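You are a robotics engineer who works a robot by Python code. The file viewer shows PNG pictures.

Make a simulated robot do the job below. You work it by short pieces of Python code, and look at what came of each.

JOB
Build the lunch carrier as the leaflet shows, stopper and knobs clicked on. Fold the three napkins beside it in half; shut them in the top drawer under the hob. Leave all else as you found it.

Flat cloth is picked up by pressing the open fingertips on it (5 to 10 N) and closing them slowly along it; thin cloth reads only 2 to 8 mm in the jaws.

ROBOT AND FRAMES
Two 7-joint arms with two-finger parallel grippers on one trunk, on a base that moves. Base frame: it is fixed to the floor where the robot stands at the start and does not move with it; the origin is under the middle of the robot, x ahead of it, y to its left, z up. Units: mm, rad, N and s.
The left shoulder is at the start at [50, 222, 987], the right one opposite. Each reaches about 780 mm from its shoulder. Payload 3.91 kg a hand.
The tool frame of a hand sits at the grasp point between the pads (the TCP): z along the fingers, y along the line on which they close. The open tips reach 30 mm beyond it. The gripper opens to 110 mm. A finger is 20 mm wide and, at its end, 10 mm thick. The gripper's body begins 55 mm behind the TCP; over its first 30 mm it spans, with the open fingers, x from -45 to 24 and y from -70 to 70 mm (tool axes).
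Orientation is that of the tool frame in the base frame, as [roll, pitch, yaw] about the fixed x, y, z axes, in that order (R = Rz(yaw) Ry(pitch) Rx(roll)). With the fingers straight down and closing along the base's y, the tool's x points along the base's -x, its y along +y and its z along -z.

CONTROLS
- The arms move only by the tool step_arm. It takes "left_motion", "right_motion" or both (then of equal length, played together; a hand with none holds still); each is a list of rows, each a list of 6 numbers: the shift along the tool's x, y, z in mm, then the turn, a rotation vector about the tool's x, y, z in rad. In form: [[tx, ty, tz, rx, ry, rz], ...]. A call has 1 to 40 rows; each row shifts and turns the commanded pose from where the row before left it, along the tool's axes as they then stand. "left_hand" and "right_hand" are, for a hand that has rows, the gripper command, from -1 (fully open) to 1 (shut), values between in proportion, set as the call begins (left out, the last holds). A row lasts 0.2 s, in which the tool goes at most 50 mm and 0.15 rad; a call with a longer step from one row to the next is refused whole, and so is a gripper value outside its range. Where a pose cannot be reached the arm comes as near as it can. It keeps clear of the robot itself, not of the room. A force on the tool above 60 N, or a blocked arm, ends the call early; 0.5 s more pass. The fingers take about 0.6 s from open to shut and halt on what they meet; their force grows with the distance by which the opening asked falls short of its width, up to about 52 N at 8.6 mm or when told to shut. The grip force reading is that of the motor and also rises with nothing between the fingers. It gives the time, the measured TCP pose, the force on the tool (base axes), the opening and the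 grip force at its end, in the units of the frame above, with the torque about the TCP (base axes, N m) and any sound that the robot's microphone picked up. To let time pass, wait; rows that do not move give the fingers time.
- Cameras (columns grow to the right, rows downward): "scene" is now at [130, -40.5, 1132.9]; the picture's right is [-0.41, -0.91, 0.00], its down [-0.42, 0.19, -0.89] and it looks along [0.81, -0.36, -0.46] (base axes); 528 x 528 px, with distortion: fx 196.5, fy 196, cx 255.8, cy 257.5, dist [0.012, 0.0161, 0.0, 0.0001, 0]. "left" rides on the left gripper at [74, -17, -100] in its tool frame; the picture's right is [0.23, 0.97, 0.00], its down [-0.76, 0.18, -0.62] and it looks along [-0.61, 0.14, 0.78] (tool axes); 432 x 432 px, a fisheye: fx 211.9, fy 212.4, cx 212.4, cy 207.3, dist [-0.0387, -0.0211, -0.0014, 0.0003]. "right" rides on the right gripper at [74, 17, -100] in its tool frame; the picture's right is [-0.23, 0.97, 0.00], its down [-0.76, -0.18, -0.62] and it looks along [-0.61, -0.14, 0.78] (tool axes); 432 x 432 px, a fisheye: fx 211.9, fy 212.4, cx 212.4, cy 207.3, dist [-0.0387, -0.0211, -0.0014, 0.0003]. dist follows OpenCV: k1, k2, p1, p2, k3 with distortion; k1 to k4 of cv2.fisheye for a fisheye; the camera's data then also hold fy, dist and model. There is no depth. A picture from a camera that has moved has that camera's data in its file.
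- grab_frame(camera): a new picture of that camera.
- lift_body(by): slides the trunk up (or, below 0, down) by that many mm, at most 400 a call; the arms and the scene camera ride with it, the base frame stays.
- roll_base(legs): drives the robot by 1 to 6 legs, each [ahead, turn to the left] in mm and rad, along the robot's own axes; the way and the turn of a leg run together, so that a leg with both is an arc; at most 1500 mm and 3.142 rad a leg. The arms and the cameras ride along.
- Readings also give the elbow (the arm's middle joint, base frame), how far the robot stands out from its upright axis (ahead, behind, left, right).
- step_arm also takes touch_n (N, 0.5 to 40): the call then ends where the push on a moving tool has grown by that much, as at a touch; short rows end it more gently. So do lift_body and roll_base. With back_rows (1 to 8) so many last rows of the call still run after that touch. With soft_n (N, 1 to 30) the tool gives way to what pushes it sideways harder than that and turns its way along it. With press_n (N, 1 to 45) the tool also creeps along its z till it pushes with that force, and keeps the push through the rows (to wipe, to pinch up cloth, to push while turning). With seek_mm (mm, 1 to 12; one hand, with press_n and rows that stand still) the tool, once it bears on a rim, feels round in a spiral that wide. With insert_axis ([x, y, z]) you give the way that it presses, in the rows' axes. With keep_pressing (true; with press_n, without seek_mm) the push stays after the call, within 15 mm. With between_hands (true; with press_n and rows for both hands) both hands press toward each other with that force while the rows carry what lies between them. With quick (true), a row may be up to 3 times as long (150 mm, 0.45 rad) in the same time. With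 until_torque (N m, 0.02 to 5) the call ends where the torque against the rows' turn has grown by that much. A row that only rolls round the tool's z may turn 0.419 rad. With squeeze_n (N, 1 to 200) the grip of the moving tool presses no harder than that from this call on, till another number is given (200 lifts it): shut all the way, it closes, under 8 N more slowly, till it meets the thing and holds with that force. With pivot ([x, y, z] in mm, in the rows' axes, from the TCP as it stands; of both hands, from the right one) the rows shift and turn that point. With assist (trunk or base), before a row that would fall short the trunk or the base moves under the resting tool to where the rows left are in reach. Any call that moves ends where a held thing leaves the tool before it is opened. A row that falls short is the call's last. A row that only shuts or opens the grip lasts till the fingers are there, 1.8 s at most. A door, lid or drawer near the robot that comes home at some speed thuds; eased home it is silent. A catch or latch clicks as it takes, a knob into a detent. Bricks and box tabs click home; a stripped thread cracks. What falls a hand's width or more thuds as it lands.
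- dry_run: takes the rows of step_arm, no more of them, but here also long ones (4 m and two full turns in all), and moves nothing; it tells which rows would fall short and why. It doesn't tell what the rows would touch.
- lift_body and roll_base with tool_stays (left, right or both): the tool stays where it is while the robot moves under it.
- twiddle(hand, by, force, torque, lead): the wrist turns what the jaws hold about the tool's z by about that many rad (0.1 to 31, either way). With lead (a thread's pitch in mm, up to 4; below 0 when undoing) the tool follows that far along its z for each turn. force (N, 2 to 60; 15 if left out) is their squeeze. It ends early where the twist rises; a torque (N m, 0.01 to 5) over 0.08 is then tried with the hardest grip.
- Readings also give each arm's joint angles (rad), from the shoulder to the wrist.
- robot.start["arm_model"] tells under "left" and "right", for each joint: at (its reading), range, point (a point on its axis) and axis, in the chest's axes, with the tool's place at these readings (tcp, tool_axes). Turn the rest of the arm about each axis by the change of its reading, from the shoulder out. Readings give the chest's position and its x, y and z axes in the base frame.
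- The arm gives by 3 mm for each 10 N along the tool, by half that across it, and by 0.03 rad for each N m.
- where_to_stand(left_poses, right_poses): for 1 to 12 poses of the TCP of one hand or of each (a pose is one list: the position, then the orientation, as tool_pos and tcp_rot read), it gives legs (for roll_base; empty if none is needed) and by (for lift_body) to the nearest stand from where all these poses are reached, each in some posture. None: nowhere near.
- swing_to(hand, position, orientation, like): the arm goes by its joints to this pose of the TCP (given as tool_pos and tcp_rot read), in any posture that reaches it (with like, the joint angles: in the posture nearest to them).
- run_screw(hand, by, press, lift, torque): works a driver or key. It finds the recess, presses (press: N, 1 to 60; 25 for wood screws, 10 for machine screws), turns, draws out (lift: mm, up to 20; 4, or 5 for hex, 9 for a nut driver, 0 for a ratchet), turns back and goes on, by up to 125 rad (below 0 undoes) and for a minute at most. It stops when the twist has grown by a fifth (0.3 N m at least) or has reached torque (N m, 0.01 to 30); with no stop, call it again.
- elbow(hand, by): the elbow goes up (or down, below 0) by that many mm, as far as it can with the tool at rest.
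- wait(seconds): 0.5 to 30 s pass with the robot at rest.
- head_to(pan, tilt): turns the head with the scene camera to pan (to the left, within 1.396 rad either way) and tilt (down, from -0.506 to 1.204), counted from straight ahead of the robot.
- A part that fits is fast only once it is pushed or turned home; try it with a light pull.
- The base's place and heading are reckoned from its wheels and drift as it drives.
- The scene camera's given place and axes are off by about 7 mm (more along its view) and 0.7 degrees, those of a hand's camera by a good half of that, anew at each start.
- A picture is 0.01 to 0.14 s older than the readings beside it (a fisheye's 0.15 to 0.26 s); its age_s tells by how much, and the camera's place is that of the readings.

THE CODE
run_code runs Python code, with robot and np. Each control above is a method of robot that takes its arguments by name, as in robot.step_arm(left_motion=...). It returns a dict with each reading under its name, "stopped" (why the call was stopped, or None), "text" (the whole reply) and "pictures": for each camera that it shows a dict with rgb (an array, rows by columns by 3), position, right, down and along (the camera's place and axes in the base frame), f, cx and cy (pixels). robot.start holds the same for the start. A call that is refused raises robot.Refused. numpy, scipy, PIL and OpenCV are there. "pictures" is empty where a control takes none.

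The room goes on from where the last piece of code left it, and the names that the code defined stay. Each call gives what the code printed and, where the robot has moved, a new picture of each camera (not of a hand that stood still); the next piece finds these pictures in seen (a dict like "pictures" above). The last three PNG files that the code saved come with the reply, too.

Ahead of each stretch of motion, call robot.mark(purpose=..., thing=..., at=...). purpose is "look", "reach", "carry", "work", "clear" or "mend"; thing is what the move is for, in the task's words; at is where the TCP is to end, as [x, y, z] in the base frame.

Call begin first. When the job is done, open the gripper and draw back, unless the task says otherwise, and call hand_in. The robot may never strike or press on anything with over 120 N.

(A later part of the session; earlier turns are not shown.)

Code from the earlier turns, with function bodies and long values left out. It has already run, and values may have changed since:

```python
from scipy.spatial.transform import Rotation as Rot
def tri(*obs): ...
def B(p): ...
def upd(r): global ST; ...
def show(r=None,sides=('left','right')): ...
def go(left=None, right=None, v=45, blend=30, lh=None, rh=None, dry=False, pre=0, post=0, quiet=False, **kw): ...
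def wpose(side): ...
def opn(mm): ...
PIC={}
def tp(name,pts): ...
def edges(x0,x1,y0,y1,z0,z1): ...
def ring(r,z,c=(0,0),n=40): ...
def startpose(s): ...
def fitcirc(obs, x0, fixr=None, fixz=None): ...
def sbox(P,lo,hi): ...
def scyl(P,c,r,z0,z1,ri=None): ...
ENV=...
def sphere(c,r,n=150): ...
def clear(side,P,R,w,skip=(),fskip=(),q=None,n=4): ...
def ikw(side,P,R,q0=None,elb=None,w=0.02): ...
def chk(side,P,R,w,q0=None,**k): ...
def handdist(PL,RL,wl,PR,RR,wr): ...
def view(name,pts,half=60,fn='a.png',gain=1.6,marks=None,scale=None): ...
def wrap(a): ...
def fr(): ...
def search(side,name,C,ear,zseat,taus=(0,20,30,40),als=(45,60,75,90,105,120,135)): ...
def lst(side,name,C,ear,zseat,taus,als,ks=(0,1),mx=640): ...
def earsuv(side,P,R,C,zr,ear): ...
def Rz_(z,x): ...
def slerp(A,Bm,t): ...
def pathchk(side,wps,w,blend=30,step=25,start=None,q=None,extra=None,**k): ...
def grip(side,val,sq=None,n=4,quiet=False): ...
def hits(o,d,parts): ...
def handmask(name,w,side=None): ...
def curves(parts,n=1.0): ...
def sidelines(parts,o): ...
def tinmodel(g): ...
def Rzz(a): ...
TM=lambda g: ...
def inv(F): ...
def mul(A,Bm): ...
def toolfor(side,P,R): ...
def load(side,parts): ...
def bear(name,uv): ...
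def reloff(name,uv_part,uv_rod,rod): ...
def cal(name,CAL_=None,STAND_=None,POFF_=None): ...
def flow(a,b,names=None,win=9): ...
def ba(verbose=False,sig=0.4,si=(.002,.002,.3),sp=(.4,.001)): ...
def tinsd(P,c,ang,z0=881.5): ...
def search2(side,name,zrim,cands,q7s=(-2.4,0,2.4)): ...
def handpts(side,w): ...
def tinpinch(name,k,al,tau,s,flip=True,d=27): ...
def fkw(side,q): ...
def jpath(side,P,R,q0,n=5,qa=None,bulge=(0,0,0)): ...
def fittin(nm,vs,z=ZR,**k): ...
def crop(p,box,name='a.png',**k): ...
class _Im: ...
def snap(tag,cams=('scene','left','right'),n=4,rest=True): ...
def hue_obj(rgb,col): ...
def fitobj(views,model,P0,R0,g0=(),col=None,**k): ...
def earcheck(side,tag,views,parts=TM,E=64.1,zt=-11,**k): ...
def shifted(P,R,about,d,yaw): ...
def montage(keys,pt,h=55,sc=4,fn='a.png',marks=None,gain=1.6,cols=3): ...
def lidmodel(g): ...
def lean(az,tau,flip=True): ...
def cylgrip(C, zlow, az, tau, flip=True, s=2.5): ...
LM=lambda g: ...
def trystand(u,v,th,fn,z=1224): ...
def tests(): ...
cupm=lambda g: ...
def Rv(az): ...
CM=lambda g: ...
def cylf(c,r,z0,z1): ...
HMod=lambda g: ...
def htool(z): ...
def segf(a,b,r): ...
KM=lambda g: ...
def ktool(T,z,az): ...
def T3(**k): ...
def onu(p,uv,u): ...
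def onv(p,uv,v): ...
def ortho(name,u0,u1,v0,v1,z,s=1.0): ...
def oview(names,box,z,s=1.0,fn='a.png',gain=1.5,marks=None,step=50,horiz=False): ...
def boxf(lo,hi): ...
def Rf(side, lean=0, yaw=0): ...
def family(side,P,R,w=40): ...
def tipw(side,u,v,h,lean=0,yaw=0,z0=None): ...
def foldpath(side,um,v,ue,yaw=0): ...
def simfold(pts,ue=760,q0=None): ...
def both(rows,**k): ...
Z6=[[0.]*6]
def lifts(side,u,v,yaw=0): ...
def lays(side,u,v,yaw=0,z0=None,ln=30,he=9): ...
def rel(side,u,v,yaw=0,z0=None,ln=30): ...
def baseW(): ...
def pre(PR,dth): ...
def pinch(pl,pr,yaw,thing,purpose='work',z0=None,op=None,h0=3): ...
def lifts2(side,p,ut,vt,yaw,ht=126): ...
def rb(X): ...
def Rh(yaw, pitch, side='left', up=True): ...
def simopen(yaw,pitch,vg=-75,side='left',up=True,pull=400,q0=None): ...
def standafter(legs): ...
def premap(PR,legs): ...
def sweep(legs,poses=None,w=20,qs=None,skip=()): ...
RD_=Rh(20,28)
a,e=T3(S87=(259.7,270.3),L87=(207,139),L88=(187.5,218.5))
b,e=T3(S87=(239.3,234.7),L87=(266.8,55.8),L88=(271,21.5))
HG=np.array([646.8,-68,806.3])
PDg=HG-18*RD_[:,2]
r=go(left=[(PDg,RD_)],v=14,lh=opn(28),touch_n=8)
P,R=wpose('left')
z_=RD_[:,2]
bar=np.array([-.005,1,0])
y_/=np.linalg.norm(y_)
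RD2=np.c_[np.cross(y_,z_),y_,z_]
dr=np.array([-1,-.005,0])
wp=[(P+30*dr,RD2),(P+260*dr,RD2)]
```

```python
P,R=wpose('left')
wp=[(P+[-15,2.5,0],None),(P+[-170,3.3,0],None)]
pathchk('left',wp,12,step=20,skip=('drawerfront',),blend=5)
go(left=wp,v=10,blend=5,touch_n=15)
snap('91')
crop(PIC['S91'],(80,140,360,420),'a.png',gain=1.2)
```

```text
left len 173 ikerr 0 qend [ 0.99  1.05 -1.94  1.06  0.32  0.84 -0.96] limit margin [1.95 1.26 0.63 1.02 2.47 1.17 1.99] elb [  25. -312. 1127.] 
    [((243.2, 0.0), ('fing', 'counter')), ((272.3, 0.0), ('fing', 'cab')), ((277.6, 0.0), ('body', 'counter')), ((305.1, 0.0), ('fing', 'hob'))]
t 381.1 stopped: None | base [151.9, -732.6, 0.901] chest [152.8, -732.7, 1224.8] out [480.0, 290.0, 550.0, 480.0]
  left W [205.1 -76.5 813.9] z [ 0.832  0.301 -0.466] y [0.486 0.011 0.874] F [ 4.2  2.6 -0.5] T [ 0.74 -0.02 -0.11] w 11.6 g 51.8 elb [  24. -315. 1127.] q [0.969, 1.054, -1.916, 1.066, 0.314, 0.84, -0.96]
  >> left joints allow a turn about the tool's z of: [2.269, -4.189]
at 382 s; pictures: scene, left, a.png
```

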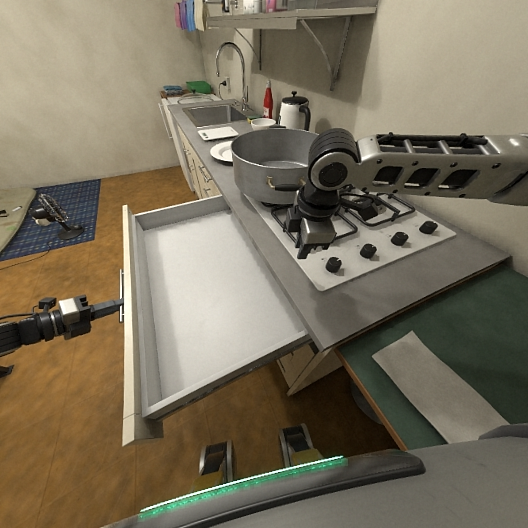

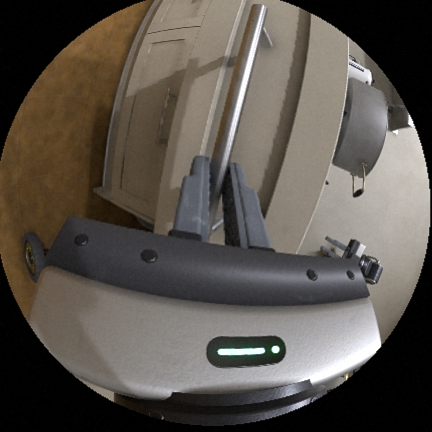

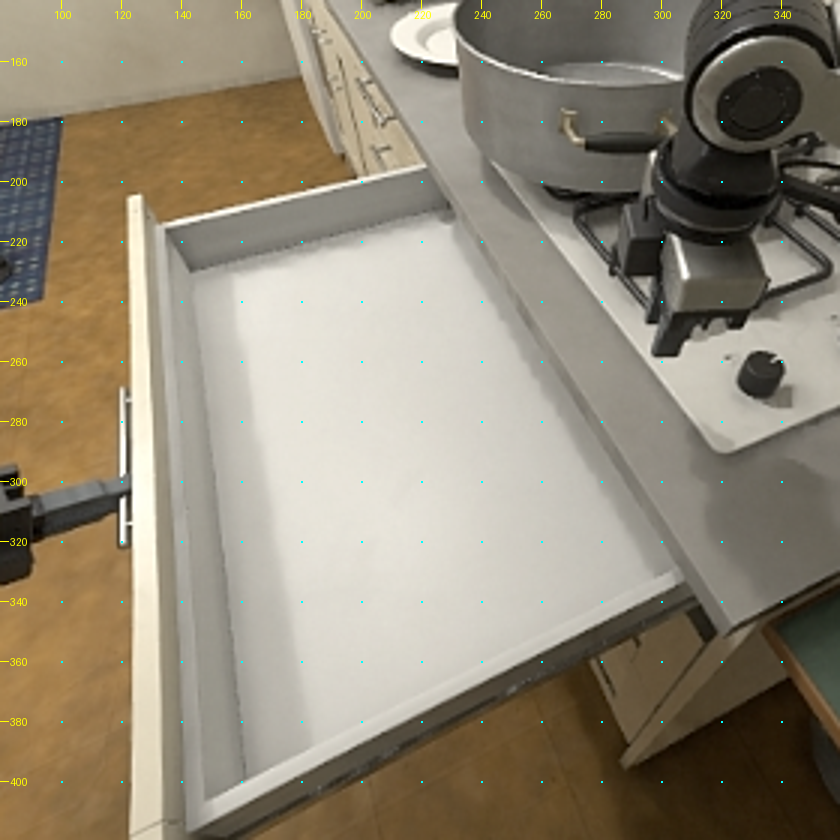

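```python
p90=dict(cal('S90'));p90['position']=p90['position']+(PIC['L91']['tool'][0]-PIC['L90']['tool'][0])
for nm,a,b in (('panel far outer',(165.3,196),(122,205)),('panel far inner',(169,194.7),(126.5,204.3)),('inner top far',(176,205.5),(134.5,216)),('floor far',(183,219.5),(142.5,230)),('inner top near',(229,364.5),(148.5,406.5)),('panel near outer',(220.3,392),(122.3,445))):
    print(nm,tri((p90,a),(cal('S91'),b)))
oview(['S91'],(150,750,-480,400),770,1.2,gain=1.0)
```

```text
panel far outer (array([256.462, 356.586, 871.519]), [0.3, 0.3])
panel far inner (array([272.491, 357.073, 871.905]), [0.0, 0.0])
inner top far (array([285.156, 318.195, 837.358]), [0.2, 0.2])
floor far (array([293.537, 278.202, 788.865]), [0.1, 0.1])
inner top near (array([ 293.202, -370.102,  847.289]), [0.5, 0.6])
panel near outer (array([ 263.55 , -413.415,  877.076]), [0.5, 0.7])
at 382 s; pictures: a.png
```

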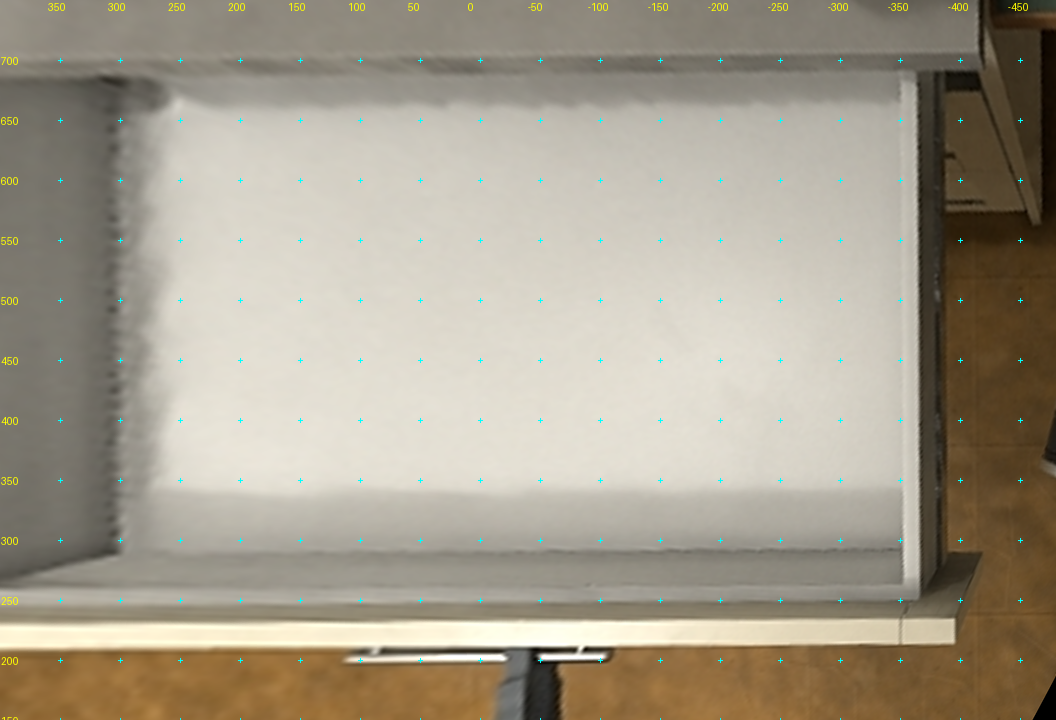

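```python
ZD=769.
def setdrawer(du=0,dv=0):
    o=np.array([du,dv,0])
    ENV['panel']=boxf(np.array((254,-414,745))+o,np.array((273,345,876))+o)
    ENV['dfront']=boxf(np.array((273,-386,755))+o,np.array((291,316,846))+o)
    ENV['dside']=boxf(np.array((273,-386,755))+o,np.array((760,-370,846))+o)
    ENV['dfloor']=boxf(np.array((273,-386,750))+o,np.array((760,316,ZD))+o)
    ENV['dhandle']=boxf(np.array((214,-132,799))+o,np.array((255,76,813))+o)
ENV.pop('drawerfront',None);setdrawer()
for ul,ur,ln in ((372,528,25),(372,528,12),(366,526,12),(360,520,12),(360,520,20)):
    print(ul,ur,ln,[clear(s,*tipw(s,u,-215,10,ln,90,ZD),20,skip=('dfloor',),n=2) for s,u in (('left',ul),('right',ur))])
```

```text
372 528 25 [[(6.6, 'cam', 'panel'), (22.4, 'cam', 'dfront')], [(1.3, 'cam', 'counter'), (46.2, 'body', 'dside')]]
372 528 12 [[(17.5, 'cam', 'panel'), (39.0, 'cam', 'dfront')], [(7.9, 'cam', 'counter'), (57.3, 'cam', 'hob')]]
366 526 12 [[(13.5, 'cam', 'panel'), (39.0, 'cam', 'dfront')], [(9.3, 'cam', 'counter'), (59.3, 'cam', 'hob')]]
360 520 12 [[(10.0, 'cam', 'panel'), (39.0, 'cam', 'dfront')], [(14.1, 'cam', 'counter'), (65.3, 'cam', 'hob')]]
360 520 20 [[(3.1, 'cam', 'panel'), (29.4, 'cam', 'dfront')], [(10.1, 'cam', 'counter'), (56.7, 'body', 'dside')]]
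at 382 s; pictures: none, as the robot has not moved
```

```python
P,R=wpose('left')
go(left=[(P+[-32,0.3,0],None)],v=6,touch_n=10)
P2_,_=wpose('left');print(P2_-P)
```

```text
t 383.4 stopped: None | base [151.9, -732.6, 0.901] chest [152.7, -732.7, 1224.8] out [480.0, 290.0, 580.0, 480.0]
  left W [173.  -76.7 813.9] z [ 0.832  0.301 -0.466] y [0.486 0.011 0.874] F [ 4.2  1.9 -0.8] T [ 0.68 -0.02 -0.28] w 11.6 g 51.8 elb [  22. -319. 1125.] q [0.942, 1.065, -1.913, 0.97, 0.304, 0.942, -0.949]
  >> left joints allow a turn about the tool's z of: [2.269, -4.014]
[-31.762  -0.239   0.   ]
at 383 s; pictures: scene, left
```

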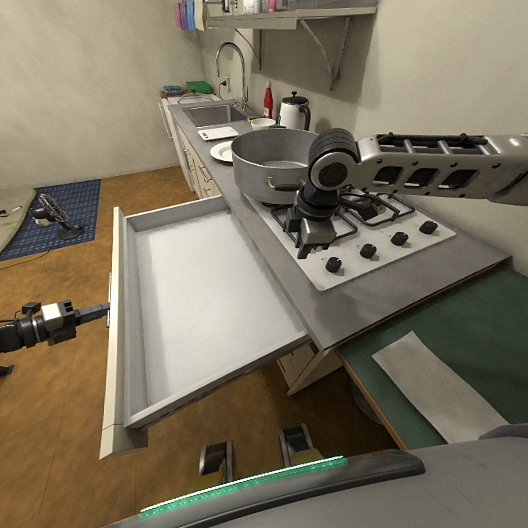

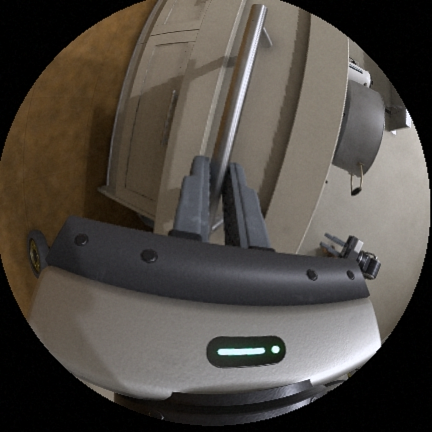

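```python
setdrawer(-32)
P,R=wpose('left')
legs=[[0,-1.313]]
tl=premap(tipw('left',757,-522,62),legs);tr=premap(tipw('right',757,-690,62),legs)
L_=[(P-32*R[:,2],None),(P+[-35,-20,100],None),((260,-200,985),slerp(R,tl[1],.6) if False else Rot.from_matrix(R).__mul__(Rot.from_rotvec(.6*Rot.from_matrix(R.T@tl[1]).as_rotvec())).as_matrix()),tl]
R_=[tr]
qs={'left':pathchk('left',L_,34,step=8,blend=15),'right':pathchk('right',R_,36,step=15)}
sweep(legs,dict(left=tl,right=tr),w=36,qs=qs)
t=go(left=L_,right=R_,dry=True,blend=15)
```

```text
left len 622 ikerr 0 qend [ 0.88  0.51 -1.08  2.16 -2.03  1.96  2.98] limit margin [1.55 0.92 0.62 0.12 0.83 0.05 0.02] elb [ 159. -266. 1062.] 
    [((0.4, 0.0), ('fing', 'dhandle')), ((8.2, 0.0), ('fing', 'panel')), ((27.2, 0.0), ('fing', 'dfront')), ((47.4, 0.0), ('body', 'dhandle')), ((103.3, 0.48), ('body', 'panel'))]
right len 130 ikerr 0 qend [ 1.4   0.57 -1.62  2.14  1.37 -1.53  0.01] limit margin [1.44 0.97 0.94 0.37 1.46 0.46 2.79] elb [ 866. -407. 1180.] 
    [((46.4, 0.35), ('fing', 'hob')), ((47.0, 0.92), ('fing', 'counter')), ((50.5, 0.0), ('elbow', 'leaflet')), ((69.6, 0.0), ('elbow', 'shelf')), ((70.4, 0.0), ('fore', 'leaflet'))]
end [ 433. -610.    0.] -0.0 corner 317.0 [((14.0, 7), ('left', 'fing', 'hob')), ((17.0, 3), ('right', 'fing', 'hob')), ((34.0, 1), ('right', 'fing', 'counter')), ((34.0, 6), ('left', 'fing', 'counter')), ((46.0, 12), ('left', 'elbow', 'pothandle')), ((47.0, 4), ('right', 'elbow', 'leaflet'))]
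dry 16 every row is in reach
at 383 s; pictures: scene
```

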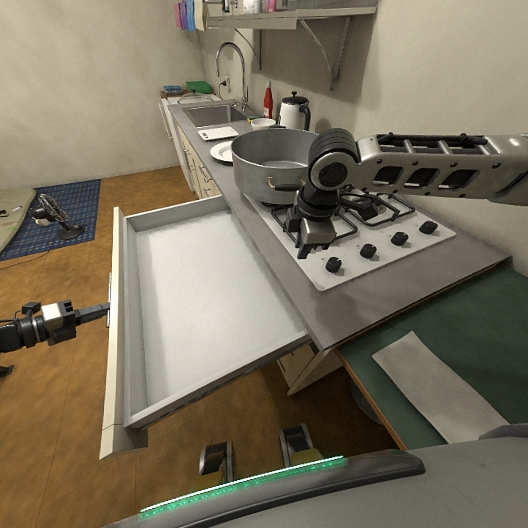

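```python
tl=premap(tipw('left',757,-522,72),legs);tr=premap(tipw('right',757,-690,72),legs)
w1=(P-32*R[:,2],R);w2=(P+[-38,-25,90],R)
q1=pathchk('left',[w1,w2],34,step=8,blend=10)
L_=[w1,w2]+jpath('left',*tl,[1.4,.55,-1.6,2.15,1.4,-1.5,0],n=6,qa=q1,bulge=(0,0,25))
for w in L_: print(w[0].round(),w[1][:,2].round(2))
R_=[tr]
qs={'left':pathchk('left',L_,34,step=8,blend=15),'right':pathchk('right',R_,36,step=15)}
sweep(legs,dict(left=tl,right=tr),w=36,qs=qs)
t=go(left=L_,right=R_,dry=True,blend=15)
```

```text
left len 111 ikerr 0 qend [ 1.16  1.39 -1.94  1.31  0.08  0.9  -0.77] limit margin [1.81 1.17 0.62 0.93 2.56 1.03 2.05] elb [ -32. -370. 1190.] 
    [((0.4, 0.0), ('fing', 'dhandle')), ((8.2, 0.0), ('fing', 'panel')), ((27.2, 0.0), ('fing', 'dfront')), ((47.4, 0.0), ('body', 'dhandle')), ((120.1, 0.86), ('body', 'panel'))]
[146. -86. 829.] [ 0.83  0.3  -0.47]
[ 135. -102.  904.] [ 0.83  0.3  -0.47]
[223. -37. 934.] [ 0.77  0.49 -0.42]
[303. -14. 956.] [ 0.68  0.57 -0.46]
[376. -35. 965.] [ 0.59  0.53 -0.61]
[430. -99. 965.] [ 0.49  0.36 -0.79]
[ 451. -188.  969.] [ 0.3   0.15 -0.94]
[ 430. -274.  984.] [ 0.  0. -1.]
left len 772 ikerr 0 qend [ 1.9   0.49 -2.11  2.17  1.61 -1.1   0.02] limit margin [1.06 0.89 0.42 0.34 1.25 0.91 2.05] elb [ 177. -222. 1303.] 
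    [((0.4, 0.0), ('fing', 'dhandle')), ((8.2, 0.0), ('fing', 'panel')), ((27.2, 0.0), ('fing', 'dfront')), ((35.1, 0.34), ('body', 'panel')), ((47.4, 0.0), ('body', 'dhandle'))]
right len 126 ikerr 0 qend [ 1.42  0.57 -1.61  2.15  1.4  -1.54  0.01] limit margin [1.44 0.97 0.96 0.36 1.45 0.46 2.79] elb [ 866. -406. 1186.] 
    [((49.4, 0.36), ('fing', 'hob')), ((50.5, 0.0), ('elbow', 'leaflet')), ((55.1, 0.83), ('fing', 'counter')), ((69.6, 0.0), ('elbow', 'shelf')), ((70.4, 0.0), ('fore', 'leaflet'))]
end [ 433. -610.    0.] -0.0 corner 317.0 [((16.0, 7), ('left', 'fing', 'hob')), ((19.0, 3), ('right', 'fing', 'hob')), ((44.0, 1), ('right', 'fing', 'counter')), ((44.0, 6), ('left', 'fing', 'counter')), ((47.0, 3), ('right', 'elbow', 'leaflet')), ((60.0, 4), ('right', 'fore', 'leaflet'))]
dry 19 every row is in reach
at 383 s; pictures: scene
```

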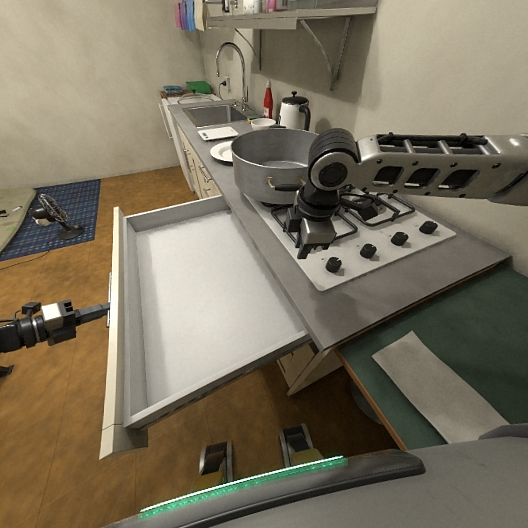

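```python
robot.mark(purpose='clear',thing='top drawer handle',at=list(B(w1[0])))
go(left=[w1],v=18,lh=opn(30),pre=2,quiet=True)
robot.mark(purpose='reach',thing='white napkin',at=list(B([757,-522,912])))
go(left=L_[1:],right=R_,v=45,blend=15,lh=opn(36),rh=opn(36))
snap('92')
sweep(legs,w=36)
oview(['S92','L92','R92'],(150,750,-480,400),769,0.5,gain=1.0,horiz=True,step=100)
```

```text
t 389.4 stopped: None | base [151.9, -732.6, 0.901] chest [152.6, -733.3, 1224.5] out [380.0, 290.0, 420.0, 420.0]
  left W [ 428.2 -274.5  984.4] z [ 0.003  0.003 -1.   ] y [0.257 0.966 0.004] F [0.5 1.8 1.2] T [-0.19  0.08 -0.14] w 35.7 g 0.2 elb [ 174. -223. 1302.] q [1.899, 0.503, -2.101, 2.178, 1.607, -1.11, 0.019]
  right W [ 591.9 -317.8  984. ] z [-0.002  0.001 -1.   ] y [-0.257 -0.966 -0.   ] F [ 1.7  1.2 -0.1] T [-0.    0.18  0.05] w 36.0 g 0.0 elb [ 867. -407. 1184.] q [1.415, 0.571, -1.599, 2.15, 1.401, -1.548, 0.012]
  >> left joints allow a turn about the tool's z of: [2.967, -2.967]
  >> right joints allow a turn about the tool's z of: [3.142, -2.967]
end [ 433. -610.    0.] -0.0 corner 317.0 [((18.0, 7), ('left', 'fing', 'hob')), ((20.0, 3), ('right', 'fing', 'hob')), ((44.0, 1), ('right', 'fing', 'counter')), ((44.0, 7), ('left', 'fing', 'counter')), ((48.0, 4), ('right', 'elbow', 'leaflet')), ((59.0, 4), ('right', 'fore', 'leaflet'))]
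at 390 s; pictures: scene, right, left, a.png
```

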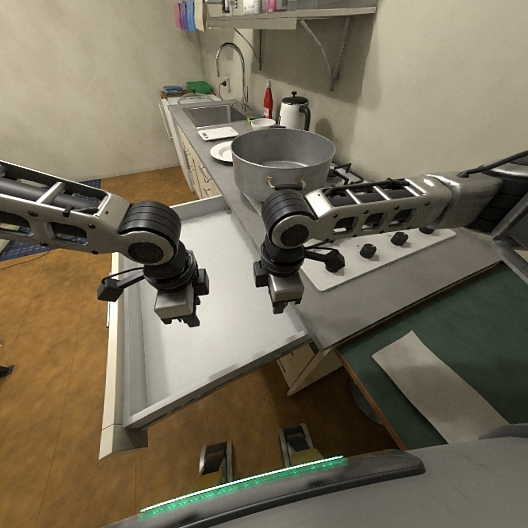

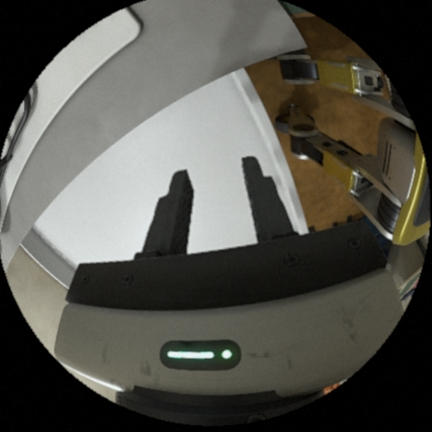

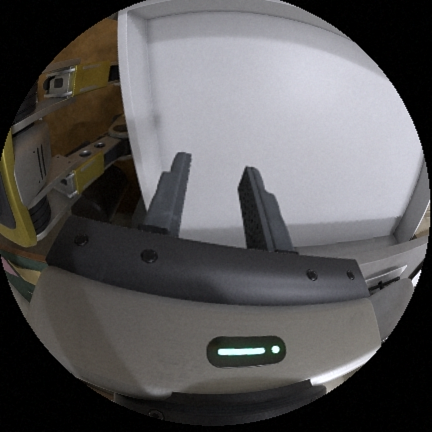

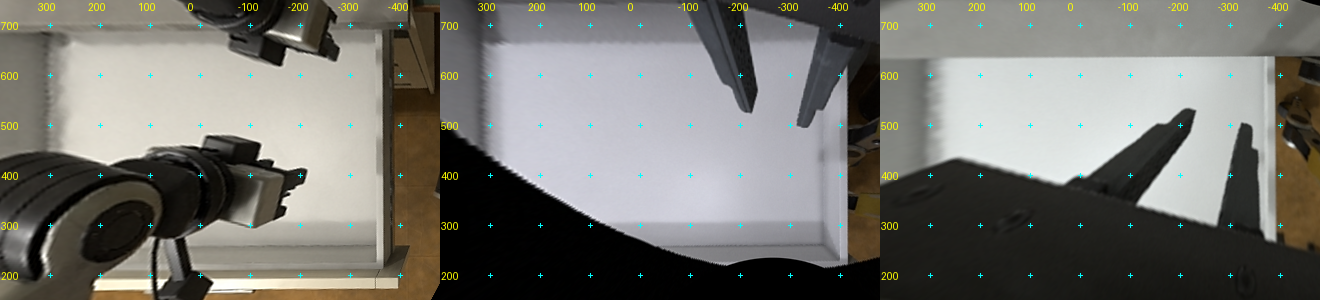

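```python
r=upd(robot.roll_base(legs=legs));show(r);print(baseW())
snap('93')
oview(['S93','R93','L93'],(660,920,-780,-440),882,1.3,horiz=True,marks=[wpose('left')[0],wpose('right')[0]])
oview(['S92'],(200,330,-420,340),769,1.5,gain=1.0,fn='b.png')
oview(['L92'],(200,330,-420,340),769,1.5,gain=1.0,fn='c.png')
```

```text
t 393.6 stopped: None | base [152.5, -734.5, -0.416] chest [152.6, -733.1, 1224.5] out [380.0, 290.0, 420.0, 420.0]
  left W [ 757.7 -521.3  984.5] z [ 0.002 -0.004 -1.   ] y [ 1.    -0.005  0.002] F [ 0.8 -0.5  0.6] T [-0.08 -0.08 -0.28] w 35.7 g 0.0 elb [ 743. -262. 1301.] q [1.897, 0.504, -2.1, 2.178, 1.607, -1.108, 0.019]
  right W [ 756.8 -691.2  983.1] z [-0.     0.002 -1.   ] y [-1.     0.005  0.   ] F [ 0.9 -2.  -0.5] T [0.31 0.04 0.1 ] w 36.0 g 0.1 elb [ 739. -979. 1183.] q [1.414, 0.574, -1.6, 2.152, 1.398, -1.546, 0.01]
(array([ 433.864, -611.971,    0.   ]), -0.0040000000000000036)
at 394 s; pictures: scene, right, left, a.png, b.png, c.png
```

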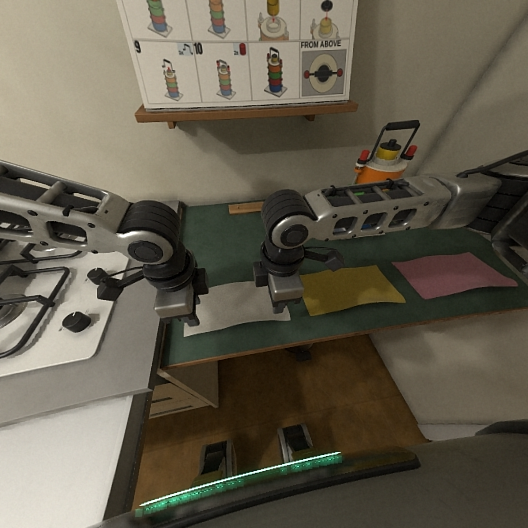

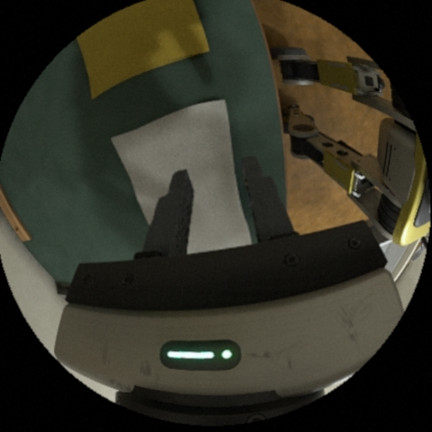

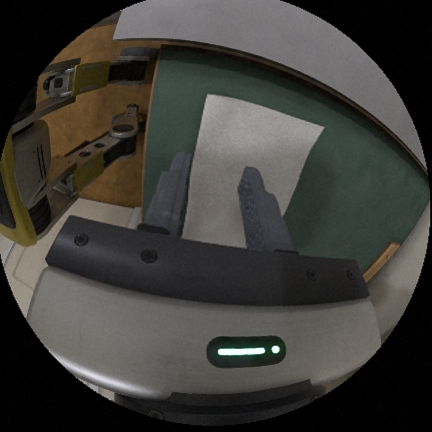

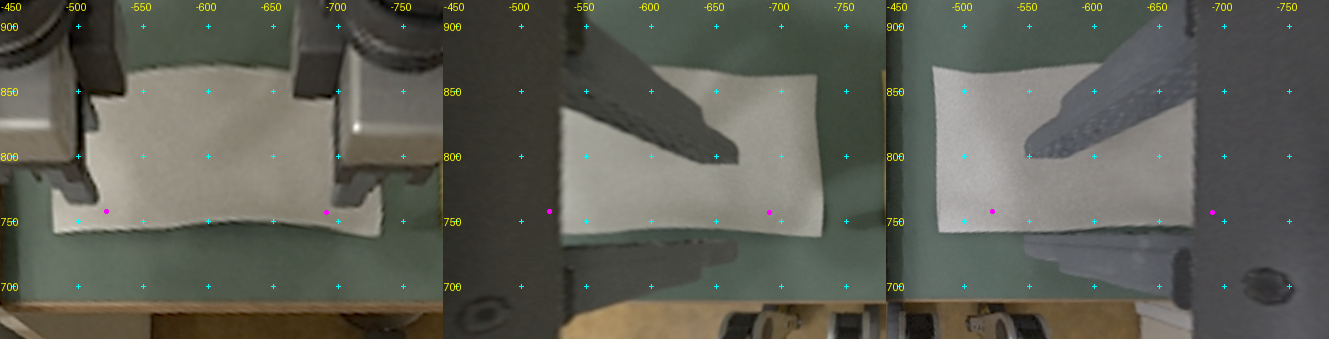

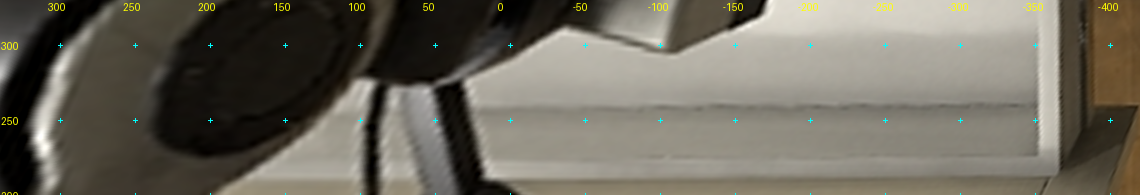

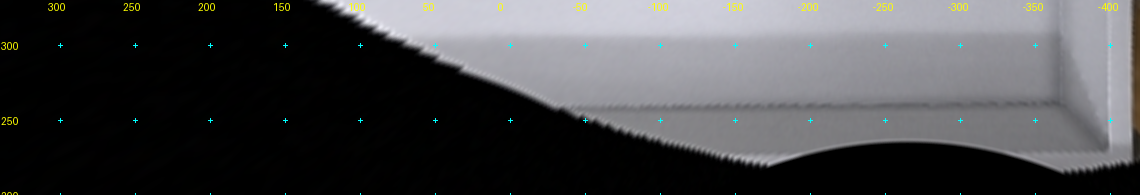

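```python
def setdown(pl,pr,yaw=0):
    go(left=[tipw('left',*pl,13,0,yaw),tipw('left',*pl,3,0,yaw)],right=[tipw('right',*pr,13,0,yaw),tipw('right',*pr,3,0,yaw)],v=22,blend=3,quiet=True)
    both(Z6*4,press_n=8)
def scoop(d=16,n=12):
    # close while both tools shift away from the robot, so that the far fingertip stays put on the cloth
    a={s+'_motion':[[0,(1 if s=='left' else -1)*d/n,0,0,0,0]]*n+Z6*2 for s in('left','right')}
    r=upd(robot.step_arm(**a,press_n=8,left_hand=1,right_hand=1,squeeze_n=7.5));show(r);return r
setdown((755.5,-522),(754.5,-690))
snap('94')
oview(['S94','R94','L94'],(660,920,-780,-440),882,1.3,horiz=True,marks=[wpose('left')[0],wpose('right')[0]])
```

```text
t 396.6 stopped: None | base [152.5, -734.5, -0.418] chest [151.9, -733.0, 1224.6] out [380.0, 290.0, 400.0, 420.0]
  left W [ 755.  -521.6  911.4] z [ 0.004 -0.004 -1.   ] y [ 1.    -0.005  0.004] F [1.3 0.2 5.2] T [-0.03  0.16  0.01] w 35.7 g 0.1 elb [ 759. -276. 1254.] q [1.721, 0.449, -2.196, 2.105, 1.388, -1.019, 0.096]
  right W [ 754.3 -690.   911.1] z [ 0.006  0.    -1.   ] y [-1.    -0.002 -0.006] F [-0.5 -2.3  8. ] T [ 0.04 -0.1   0.06] w 35.7 g 0.1 elb [ 732. -974. 1145.] q [1.274, 0.553, -1.712, 2.079, 1.199, -1.442, -0.01]
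  >> left joints allow a turn about the tool's z of: [3.142, -2.967]
  >> right joints allow a turn about the tool's z of: [3.316, -3.142]
at 397 s; pictures: scene, right, left, a.png
```

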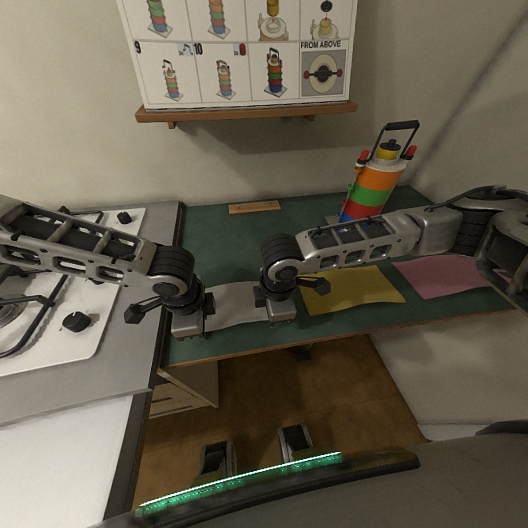

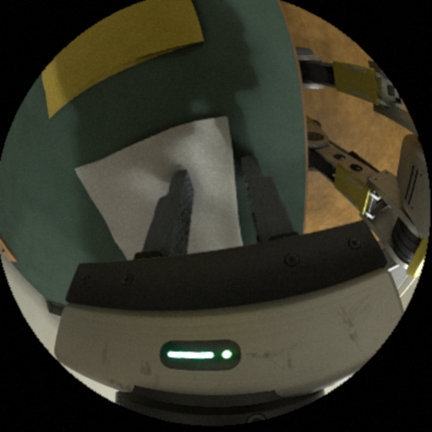

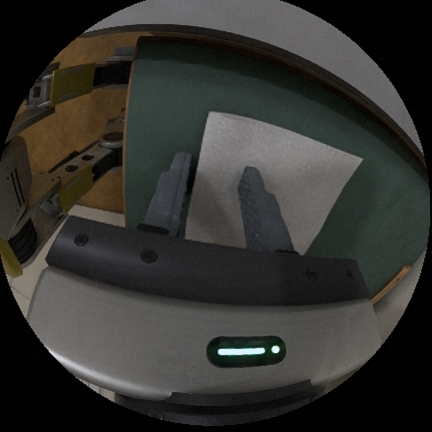

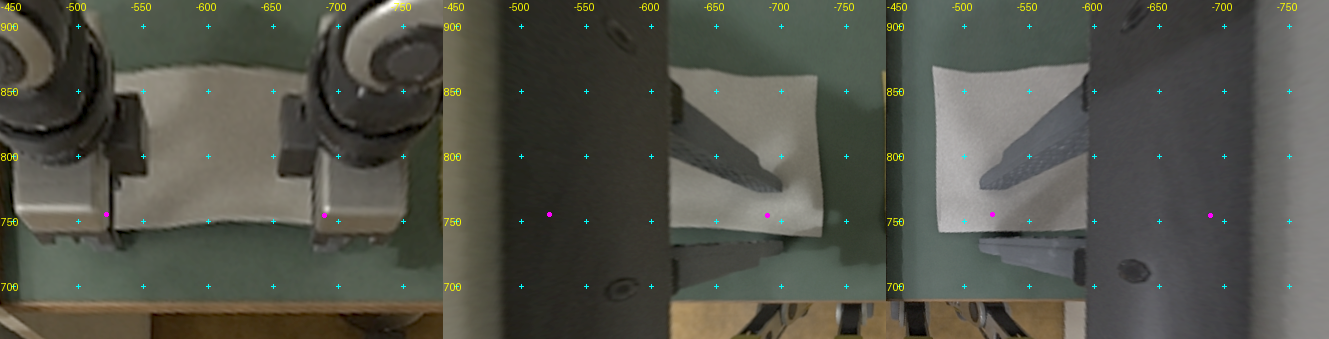

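```python
scoop()
snap('95')
oview(['S95','R95','L95'],(660,920,-780,-440),882,1.3,horiz=True,marks=[wpose('left')[0],wpose('right')[0]])
for n,k in zip('bc','LR'): crop(PIC[k+'95'],(60,60,380,260),n+'.png',gain=1.5)
```

```text
t 400.1 stopped: None | base [152.5, -734.5, -0.418] chest [150.8, -732.5, 1224.6] out [390.0, 290.0, 400.0, 420.0]
  left W [ 767.7 -522.7  911.5] z [-0.007  0.002 -1.   ] y [ 1.    -0.005 -0.007] F [-3.3 -0.6  7.7] T [-0.29  0.07 -0.05] w 11.3 g 10.6 elb [ 760. -278. 1253.] q [1.716, 0.443, -2.183, 2.046, 1.438, -1.025, 0.026]
  right W [ 766.6 -689.   911.3] z [-0.004  0.005 -1.   ] y [-1.    -0.004  0.004] F [-4.5  0.1  8.2] T [ 0.03  0.23 -0.14] w 9.9 g 5.9 elb [ 734. -973. 1146.] q [1.279, 0.548, -1.698, 2.026, 1.227, -1.431, -0.061]
  >> left joints allow a turn about the tool's z of: [2.967, -2.967]
  >> right joints allow a turn about the tool's z of: [3.316, -2.967]
at 401 s; pictures: scene, right, left, a.png, b.png, c.png
```

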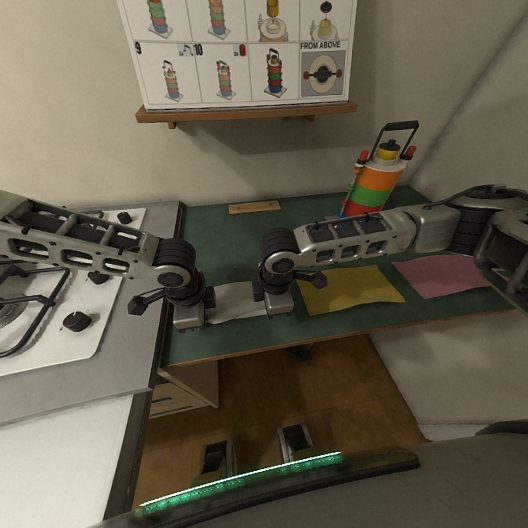

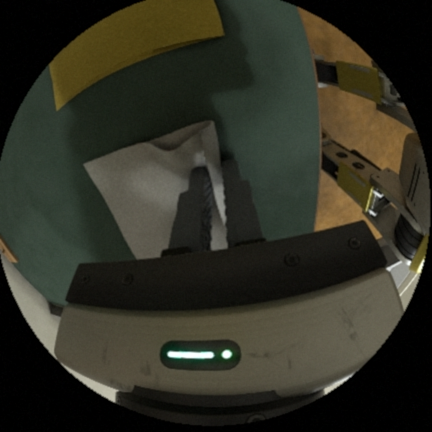

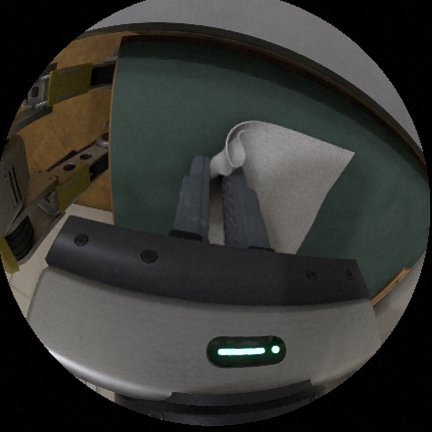

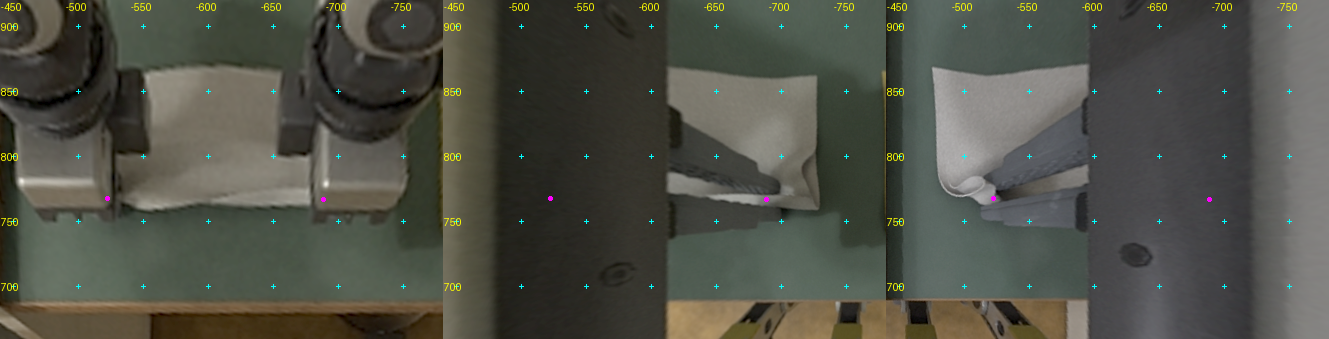

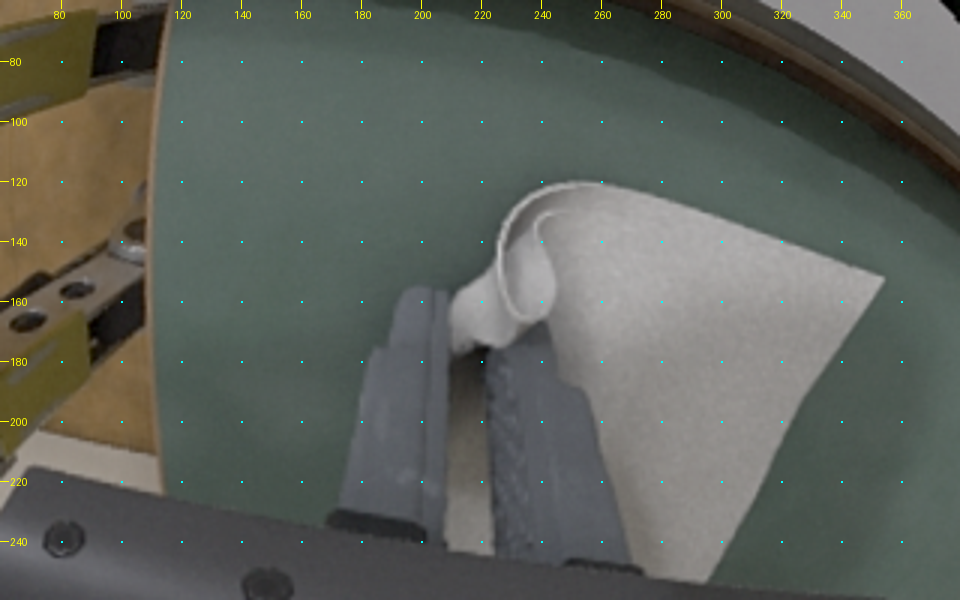

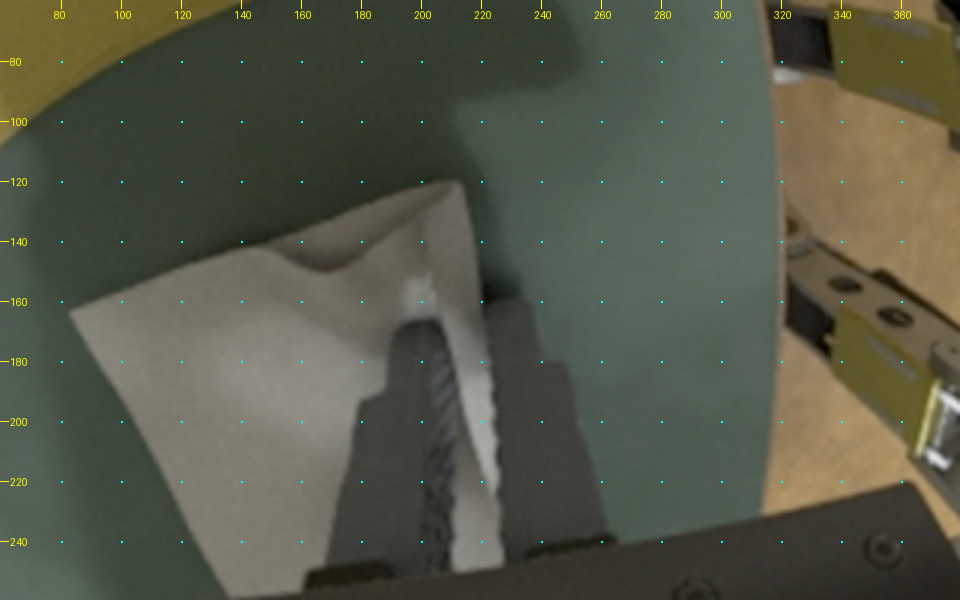

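```python
show()
r=both(Z6*3,left_hand=1,right_hand=1,squeeze_n=25)
snap('96')
oview(['S96','R96','L96'],(660,920,-780,-440),882,1.3,horiz=True,marks=[wpose('left')[0],wpose('right')[0]])
for n,k in zip('bc','LR'): crop(PIC[k+'96'],(120,90,320,240),n+'.png',gain=1.5)
```

```text
t 400.6 stopped: None | base [152.5, -734.5, -0.418] chest [150.8, -732.5, 1224.6] out [390.0, 290.0, 400.0, 420.0]
  left W [ 767.7 -522.7  911.5] z [-0.007  0.    -1.   ] y [ 1.    -0.005 -0.007] F [-3.2 -0.6  7.4] T [-0.27  0.11 -0.04] w 11.3 g 9.7 elb [ 760. -278. 1253.] q [1.716, 0.443, -2.183, 2.046, 1.438, -1.025, 0.026]
  right W [ 766.7 -688.9  911.3] z [-0.004  0.005 -1.   ] y [-1.    -0.004  0.004] F [-4.3 -0.   8. ] T [ 0.04  0.23 -0.14] w 9.9 g 5.6 elb [ 734. -973. 1146.] q [1.279, 0.548, -1.698, 2.026, 1.227, -1.431, -0.061]
t 401.4 stopped: None | base [152.5, -734.5, -0.418] chest [151.1, -732.5, 1224.5] out [390.0, 290.0, 400.0, 420.0]
  left W [ 768.4 -523.5  911.5] z [-0.002 -0.    -1.   ] y [ 1.     0.    -0.002] F [-3.4 -2.7  7.6] T [-0.25  0.33 -0.05] w 9.0 g 25.7 elb [ 760. -278. 1253.] q [1.716, 0.442, -2.182, 2.047, 1.433, -1.025, 0.037]
  right W [ 767.6 -687.8  911.3] z [-0.002  0.005 -1.   ] y [-1.    -0.004  0.002] F [-3.3  1.5  9.1] T [0.18 0.08 0.16] w 3.2 g 21.0 elb [ 734. -971. 1146.] q [1.279, 0.543, -1.696, 2.023, 1.227, -1.433, -0.061]
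  >> left joints allow a turn about the tool's z of: [2.967, -2.967]
  >> right joints allow a turn about the tool's z of: [3.316, -2.967]
at 402 s; pictures: scene, right, a.png, b.png, c.png
```

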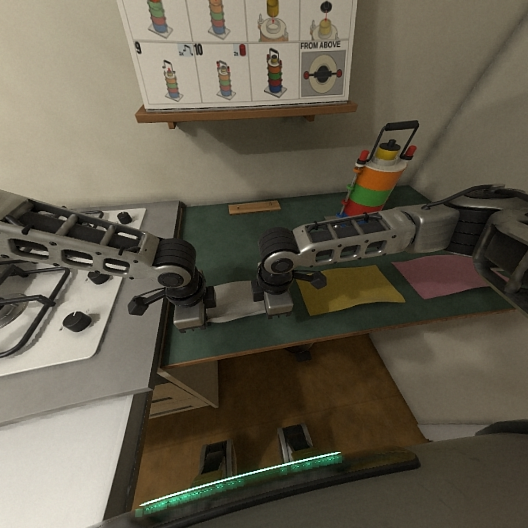

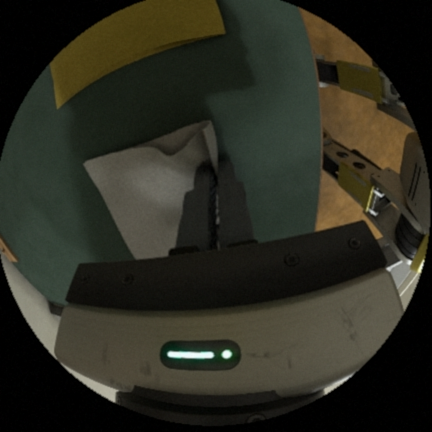

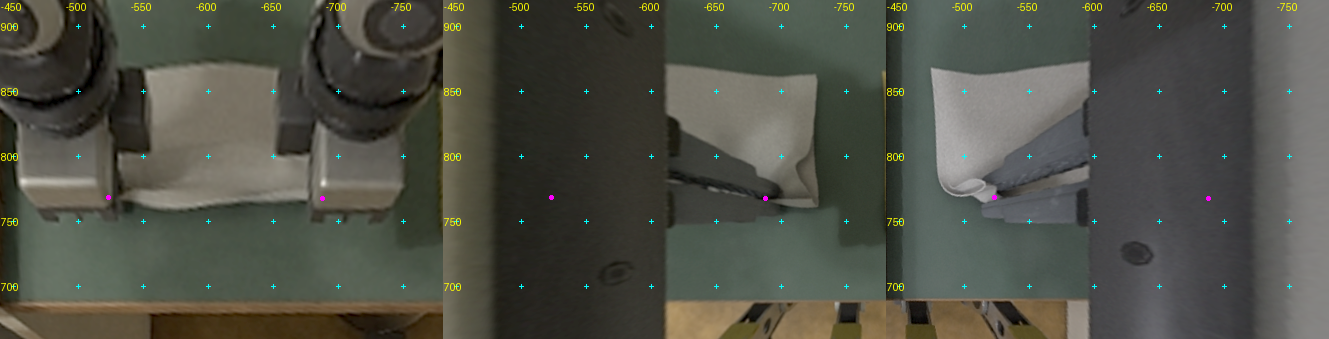

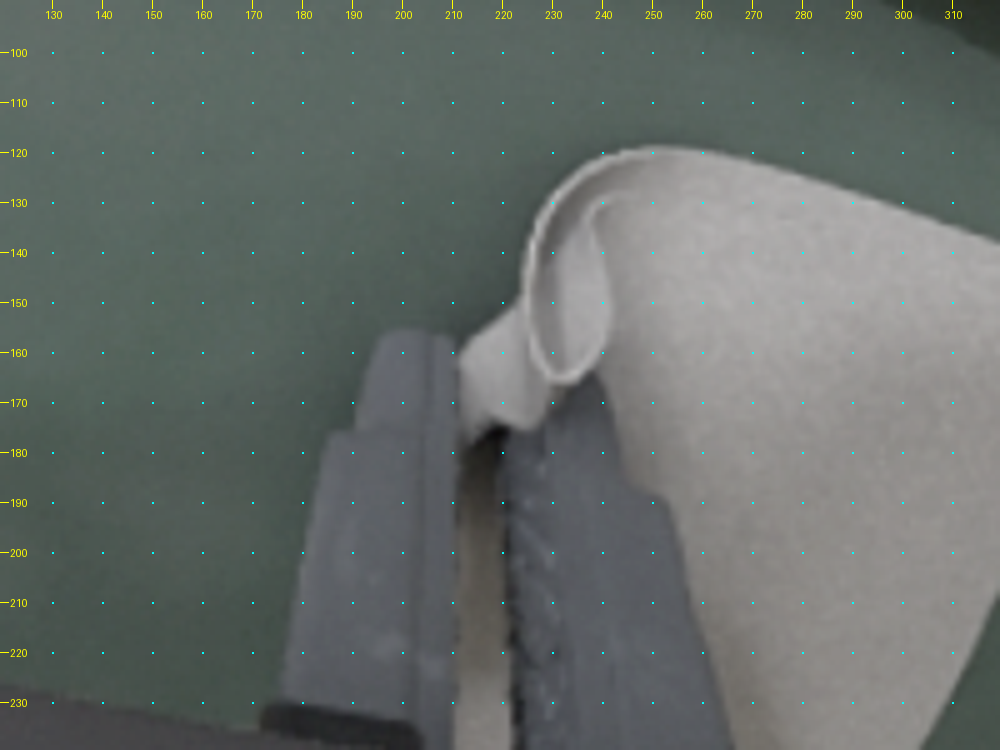

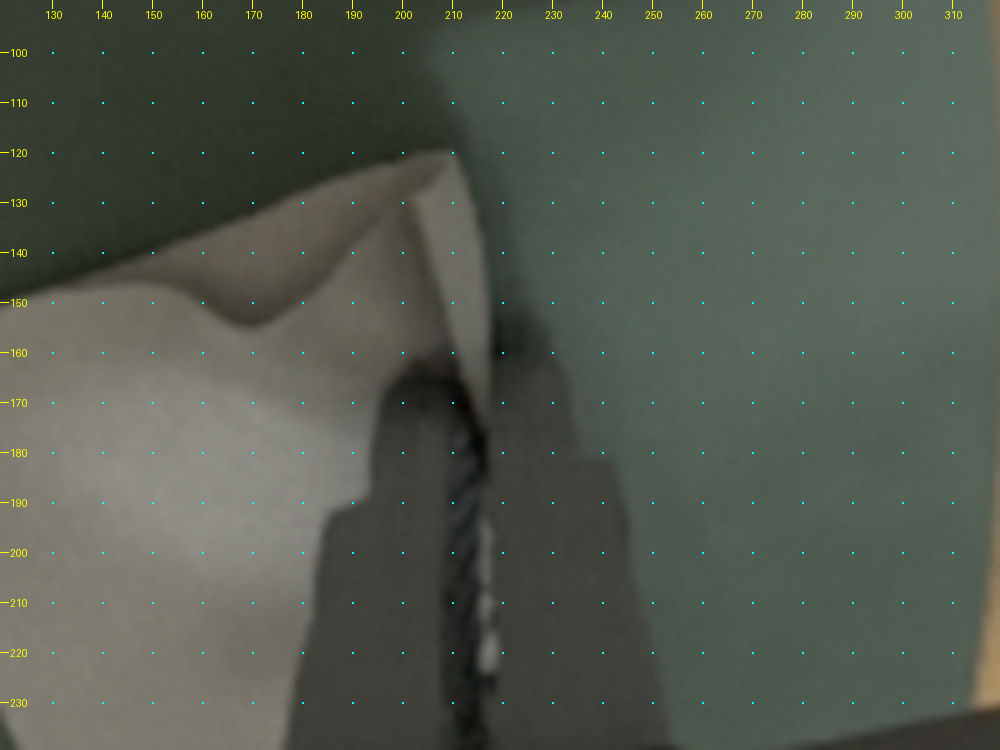

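```python
robot.mark(purpose='carry',thing='white napkin',at=list(B([430,-345,810])))
go(left=[tipw('left',772,-523.5,50)],right=[tipw('right',771,-688,50)],v=14)
snap('97')
view('S97',np.array([[790,-605,900]]),70,'a.png')
for n,k in zip('bc','LR'): crop(PIC[k+'97'],(100,60,340,240),n+'.png',gain=1.5)
```

```text
t 403.5 stopped: None | base [152.5, -734.5, -0.418] chest [152.6, -733.2, 1224.5] out [400.0, 290.0, 420.0, 420.0]
  left W [ 773.9 -522.3  959.3] z [ 0.006  0.002 -1.   ] y [ 1.    -0.002  0.006] F [ 0.7 -0.1 -0.3] T [-0.19  0.09 -0.37] w 2.3 g 26.5 elb [ 751. -267. 1280.] q [1.815, 0.489, -2.108, 2.1, 1.545, -1.103, -0.005]
  right W [ 773.1 -690.1  958.2] z [ 0.    -0.002 -1.   ] y [-1.     0.007 -0.   ] F [ 1.5  0.  -1.3] T [ 0.05  0.12 -0.04] w 2.0 g 25.7 elb [ 739. -976. 1168.] q [1.36, 0.559, -1.62, 2.07, 1.337, -1.518, -0.049]
  >> left joints allow a turn about the tool's z of: [2.967, -2.967]
  >> right joints allow a turn about the tool's z of: [3.142, -2.967]
at 404 s; pictures: scene, right, left, a.png, b.png, c.png
```

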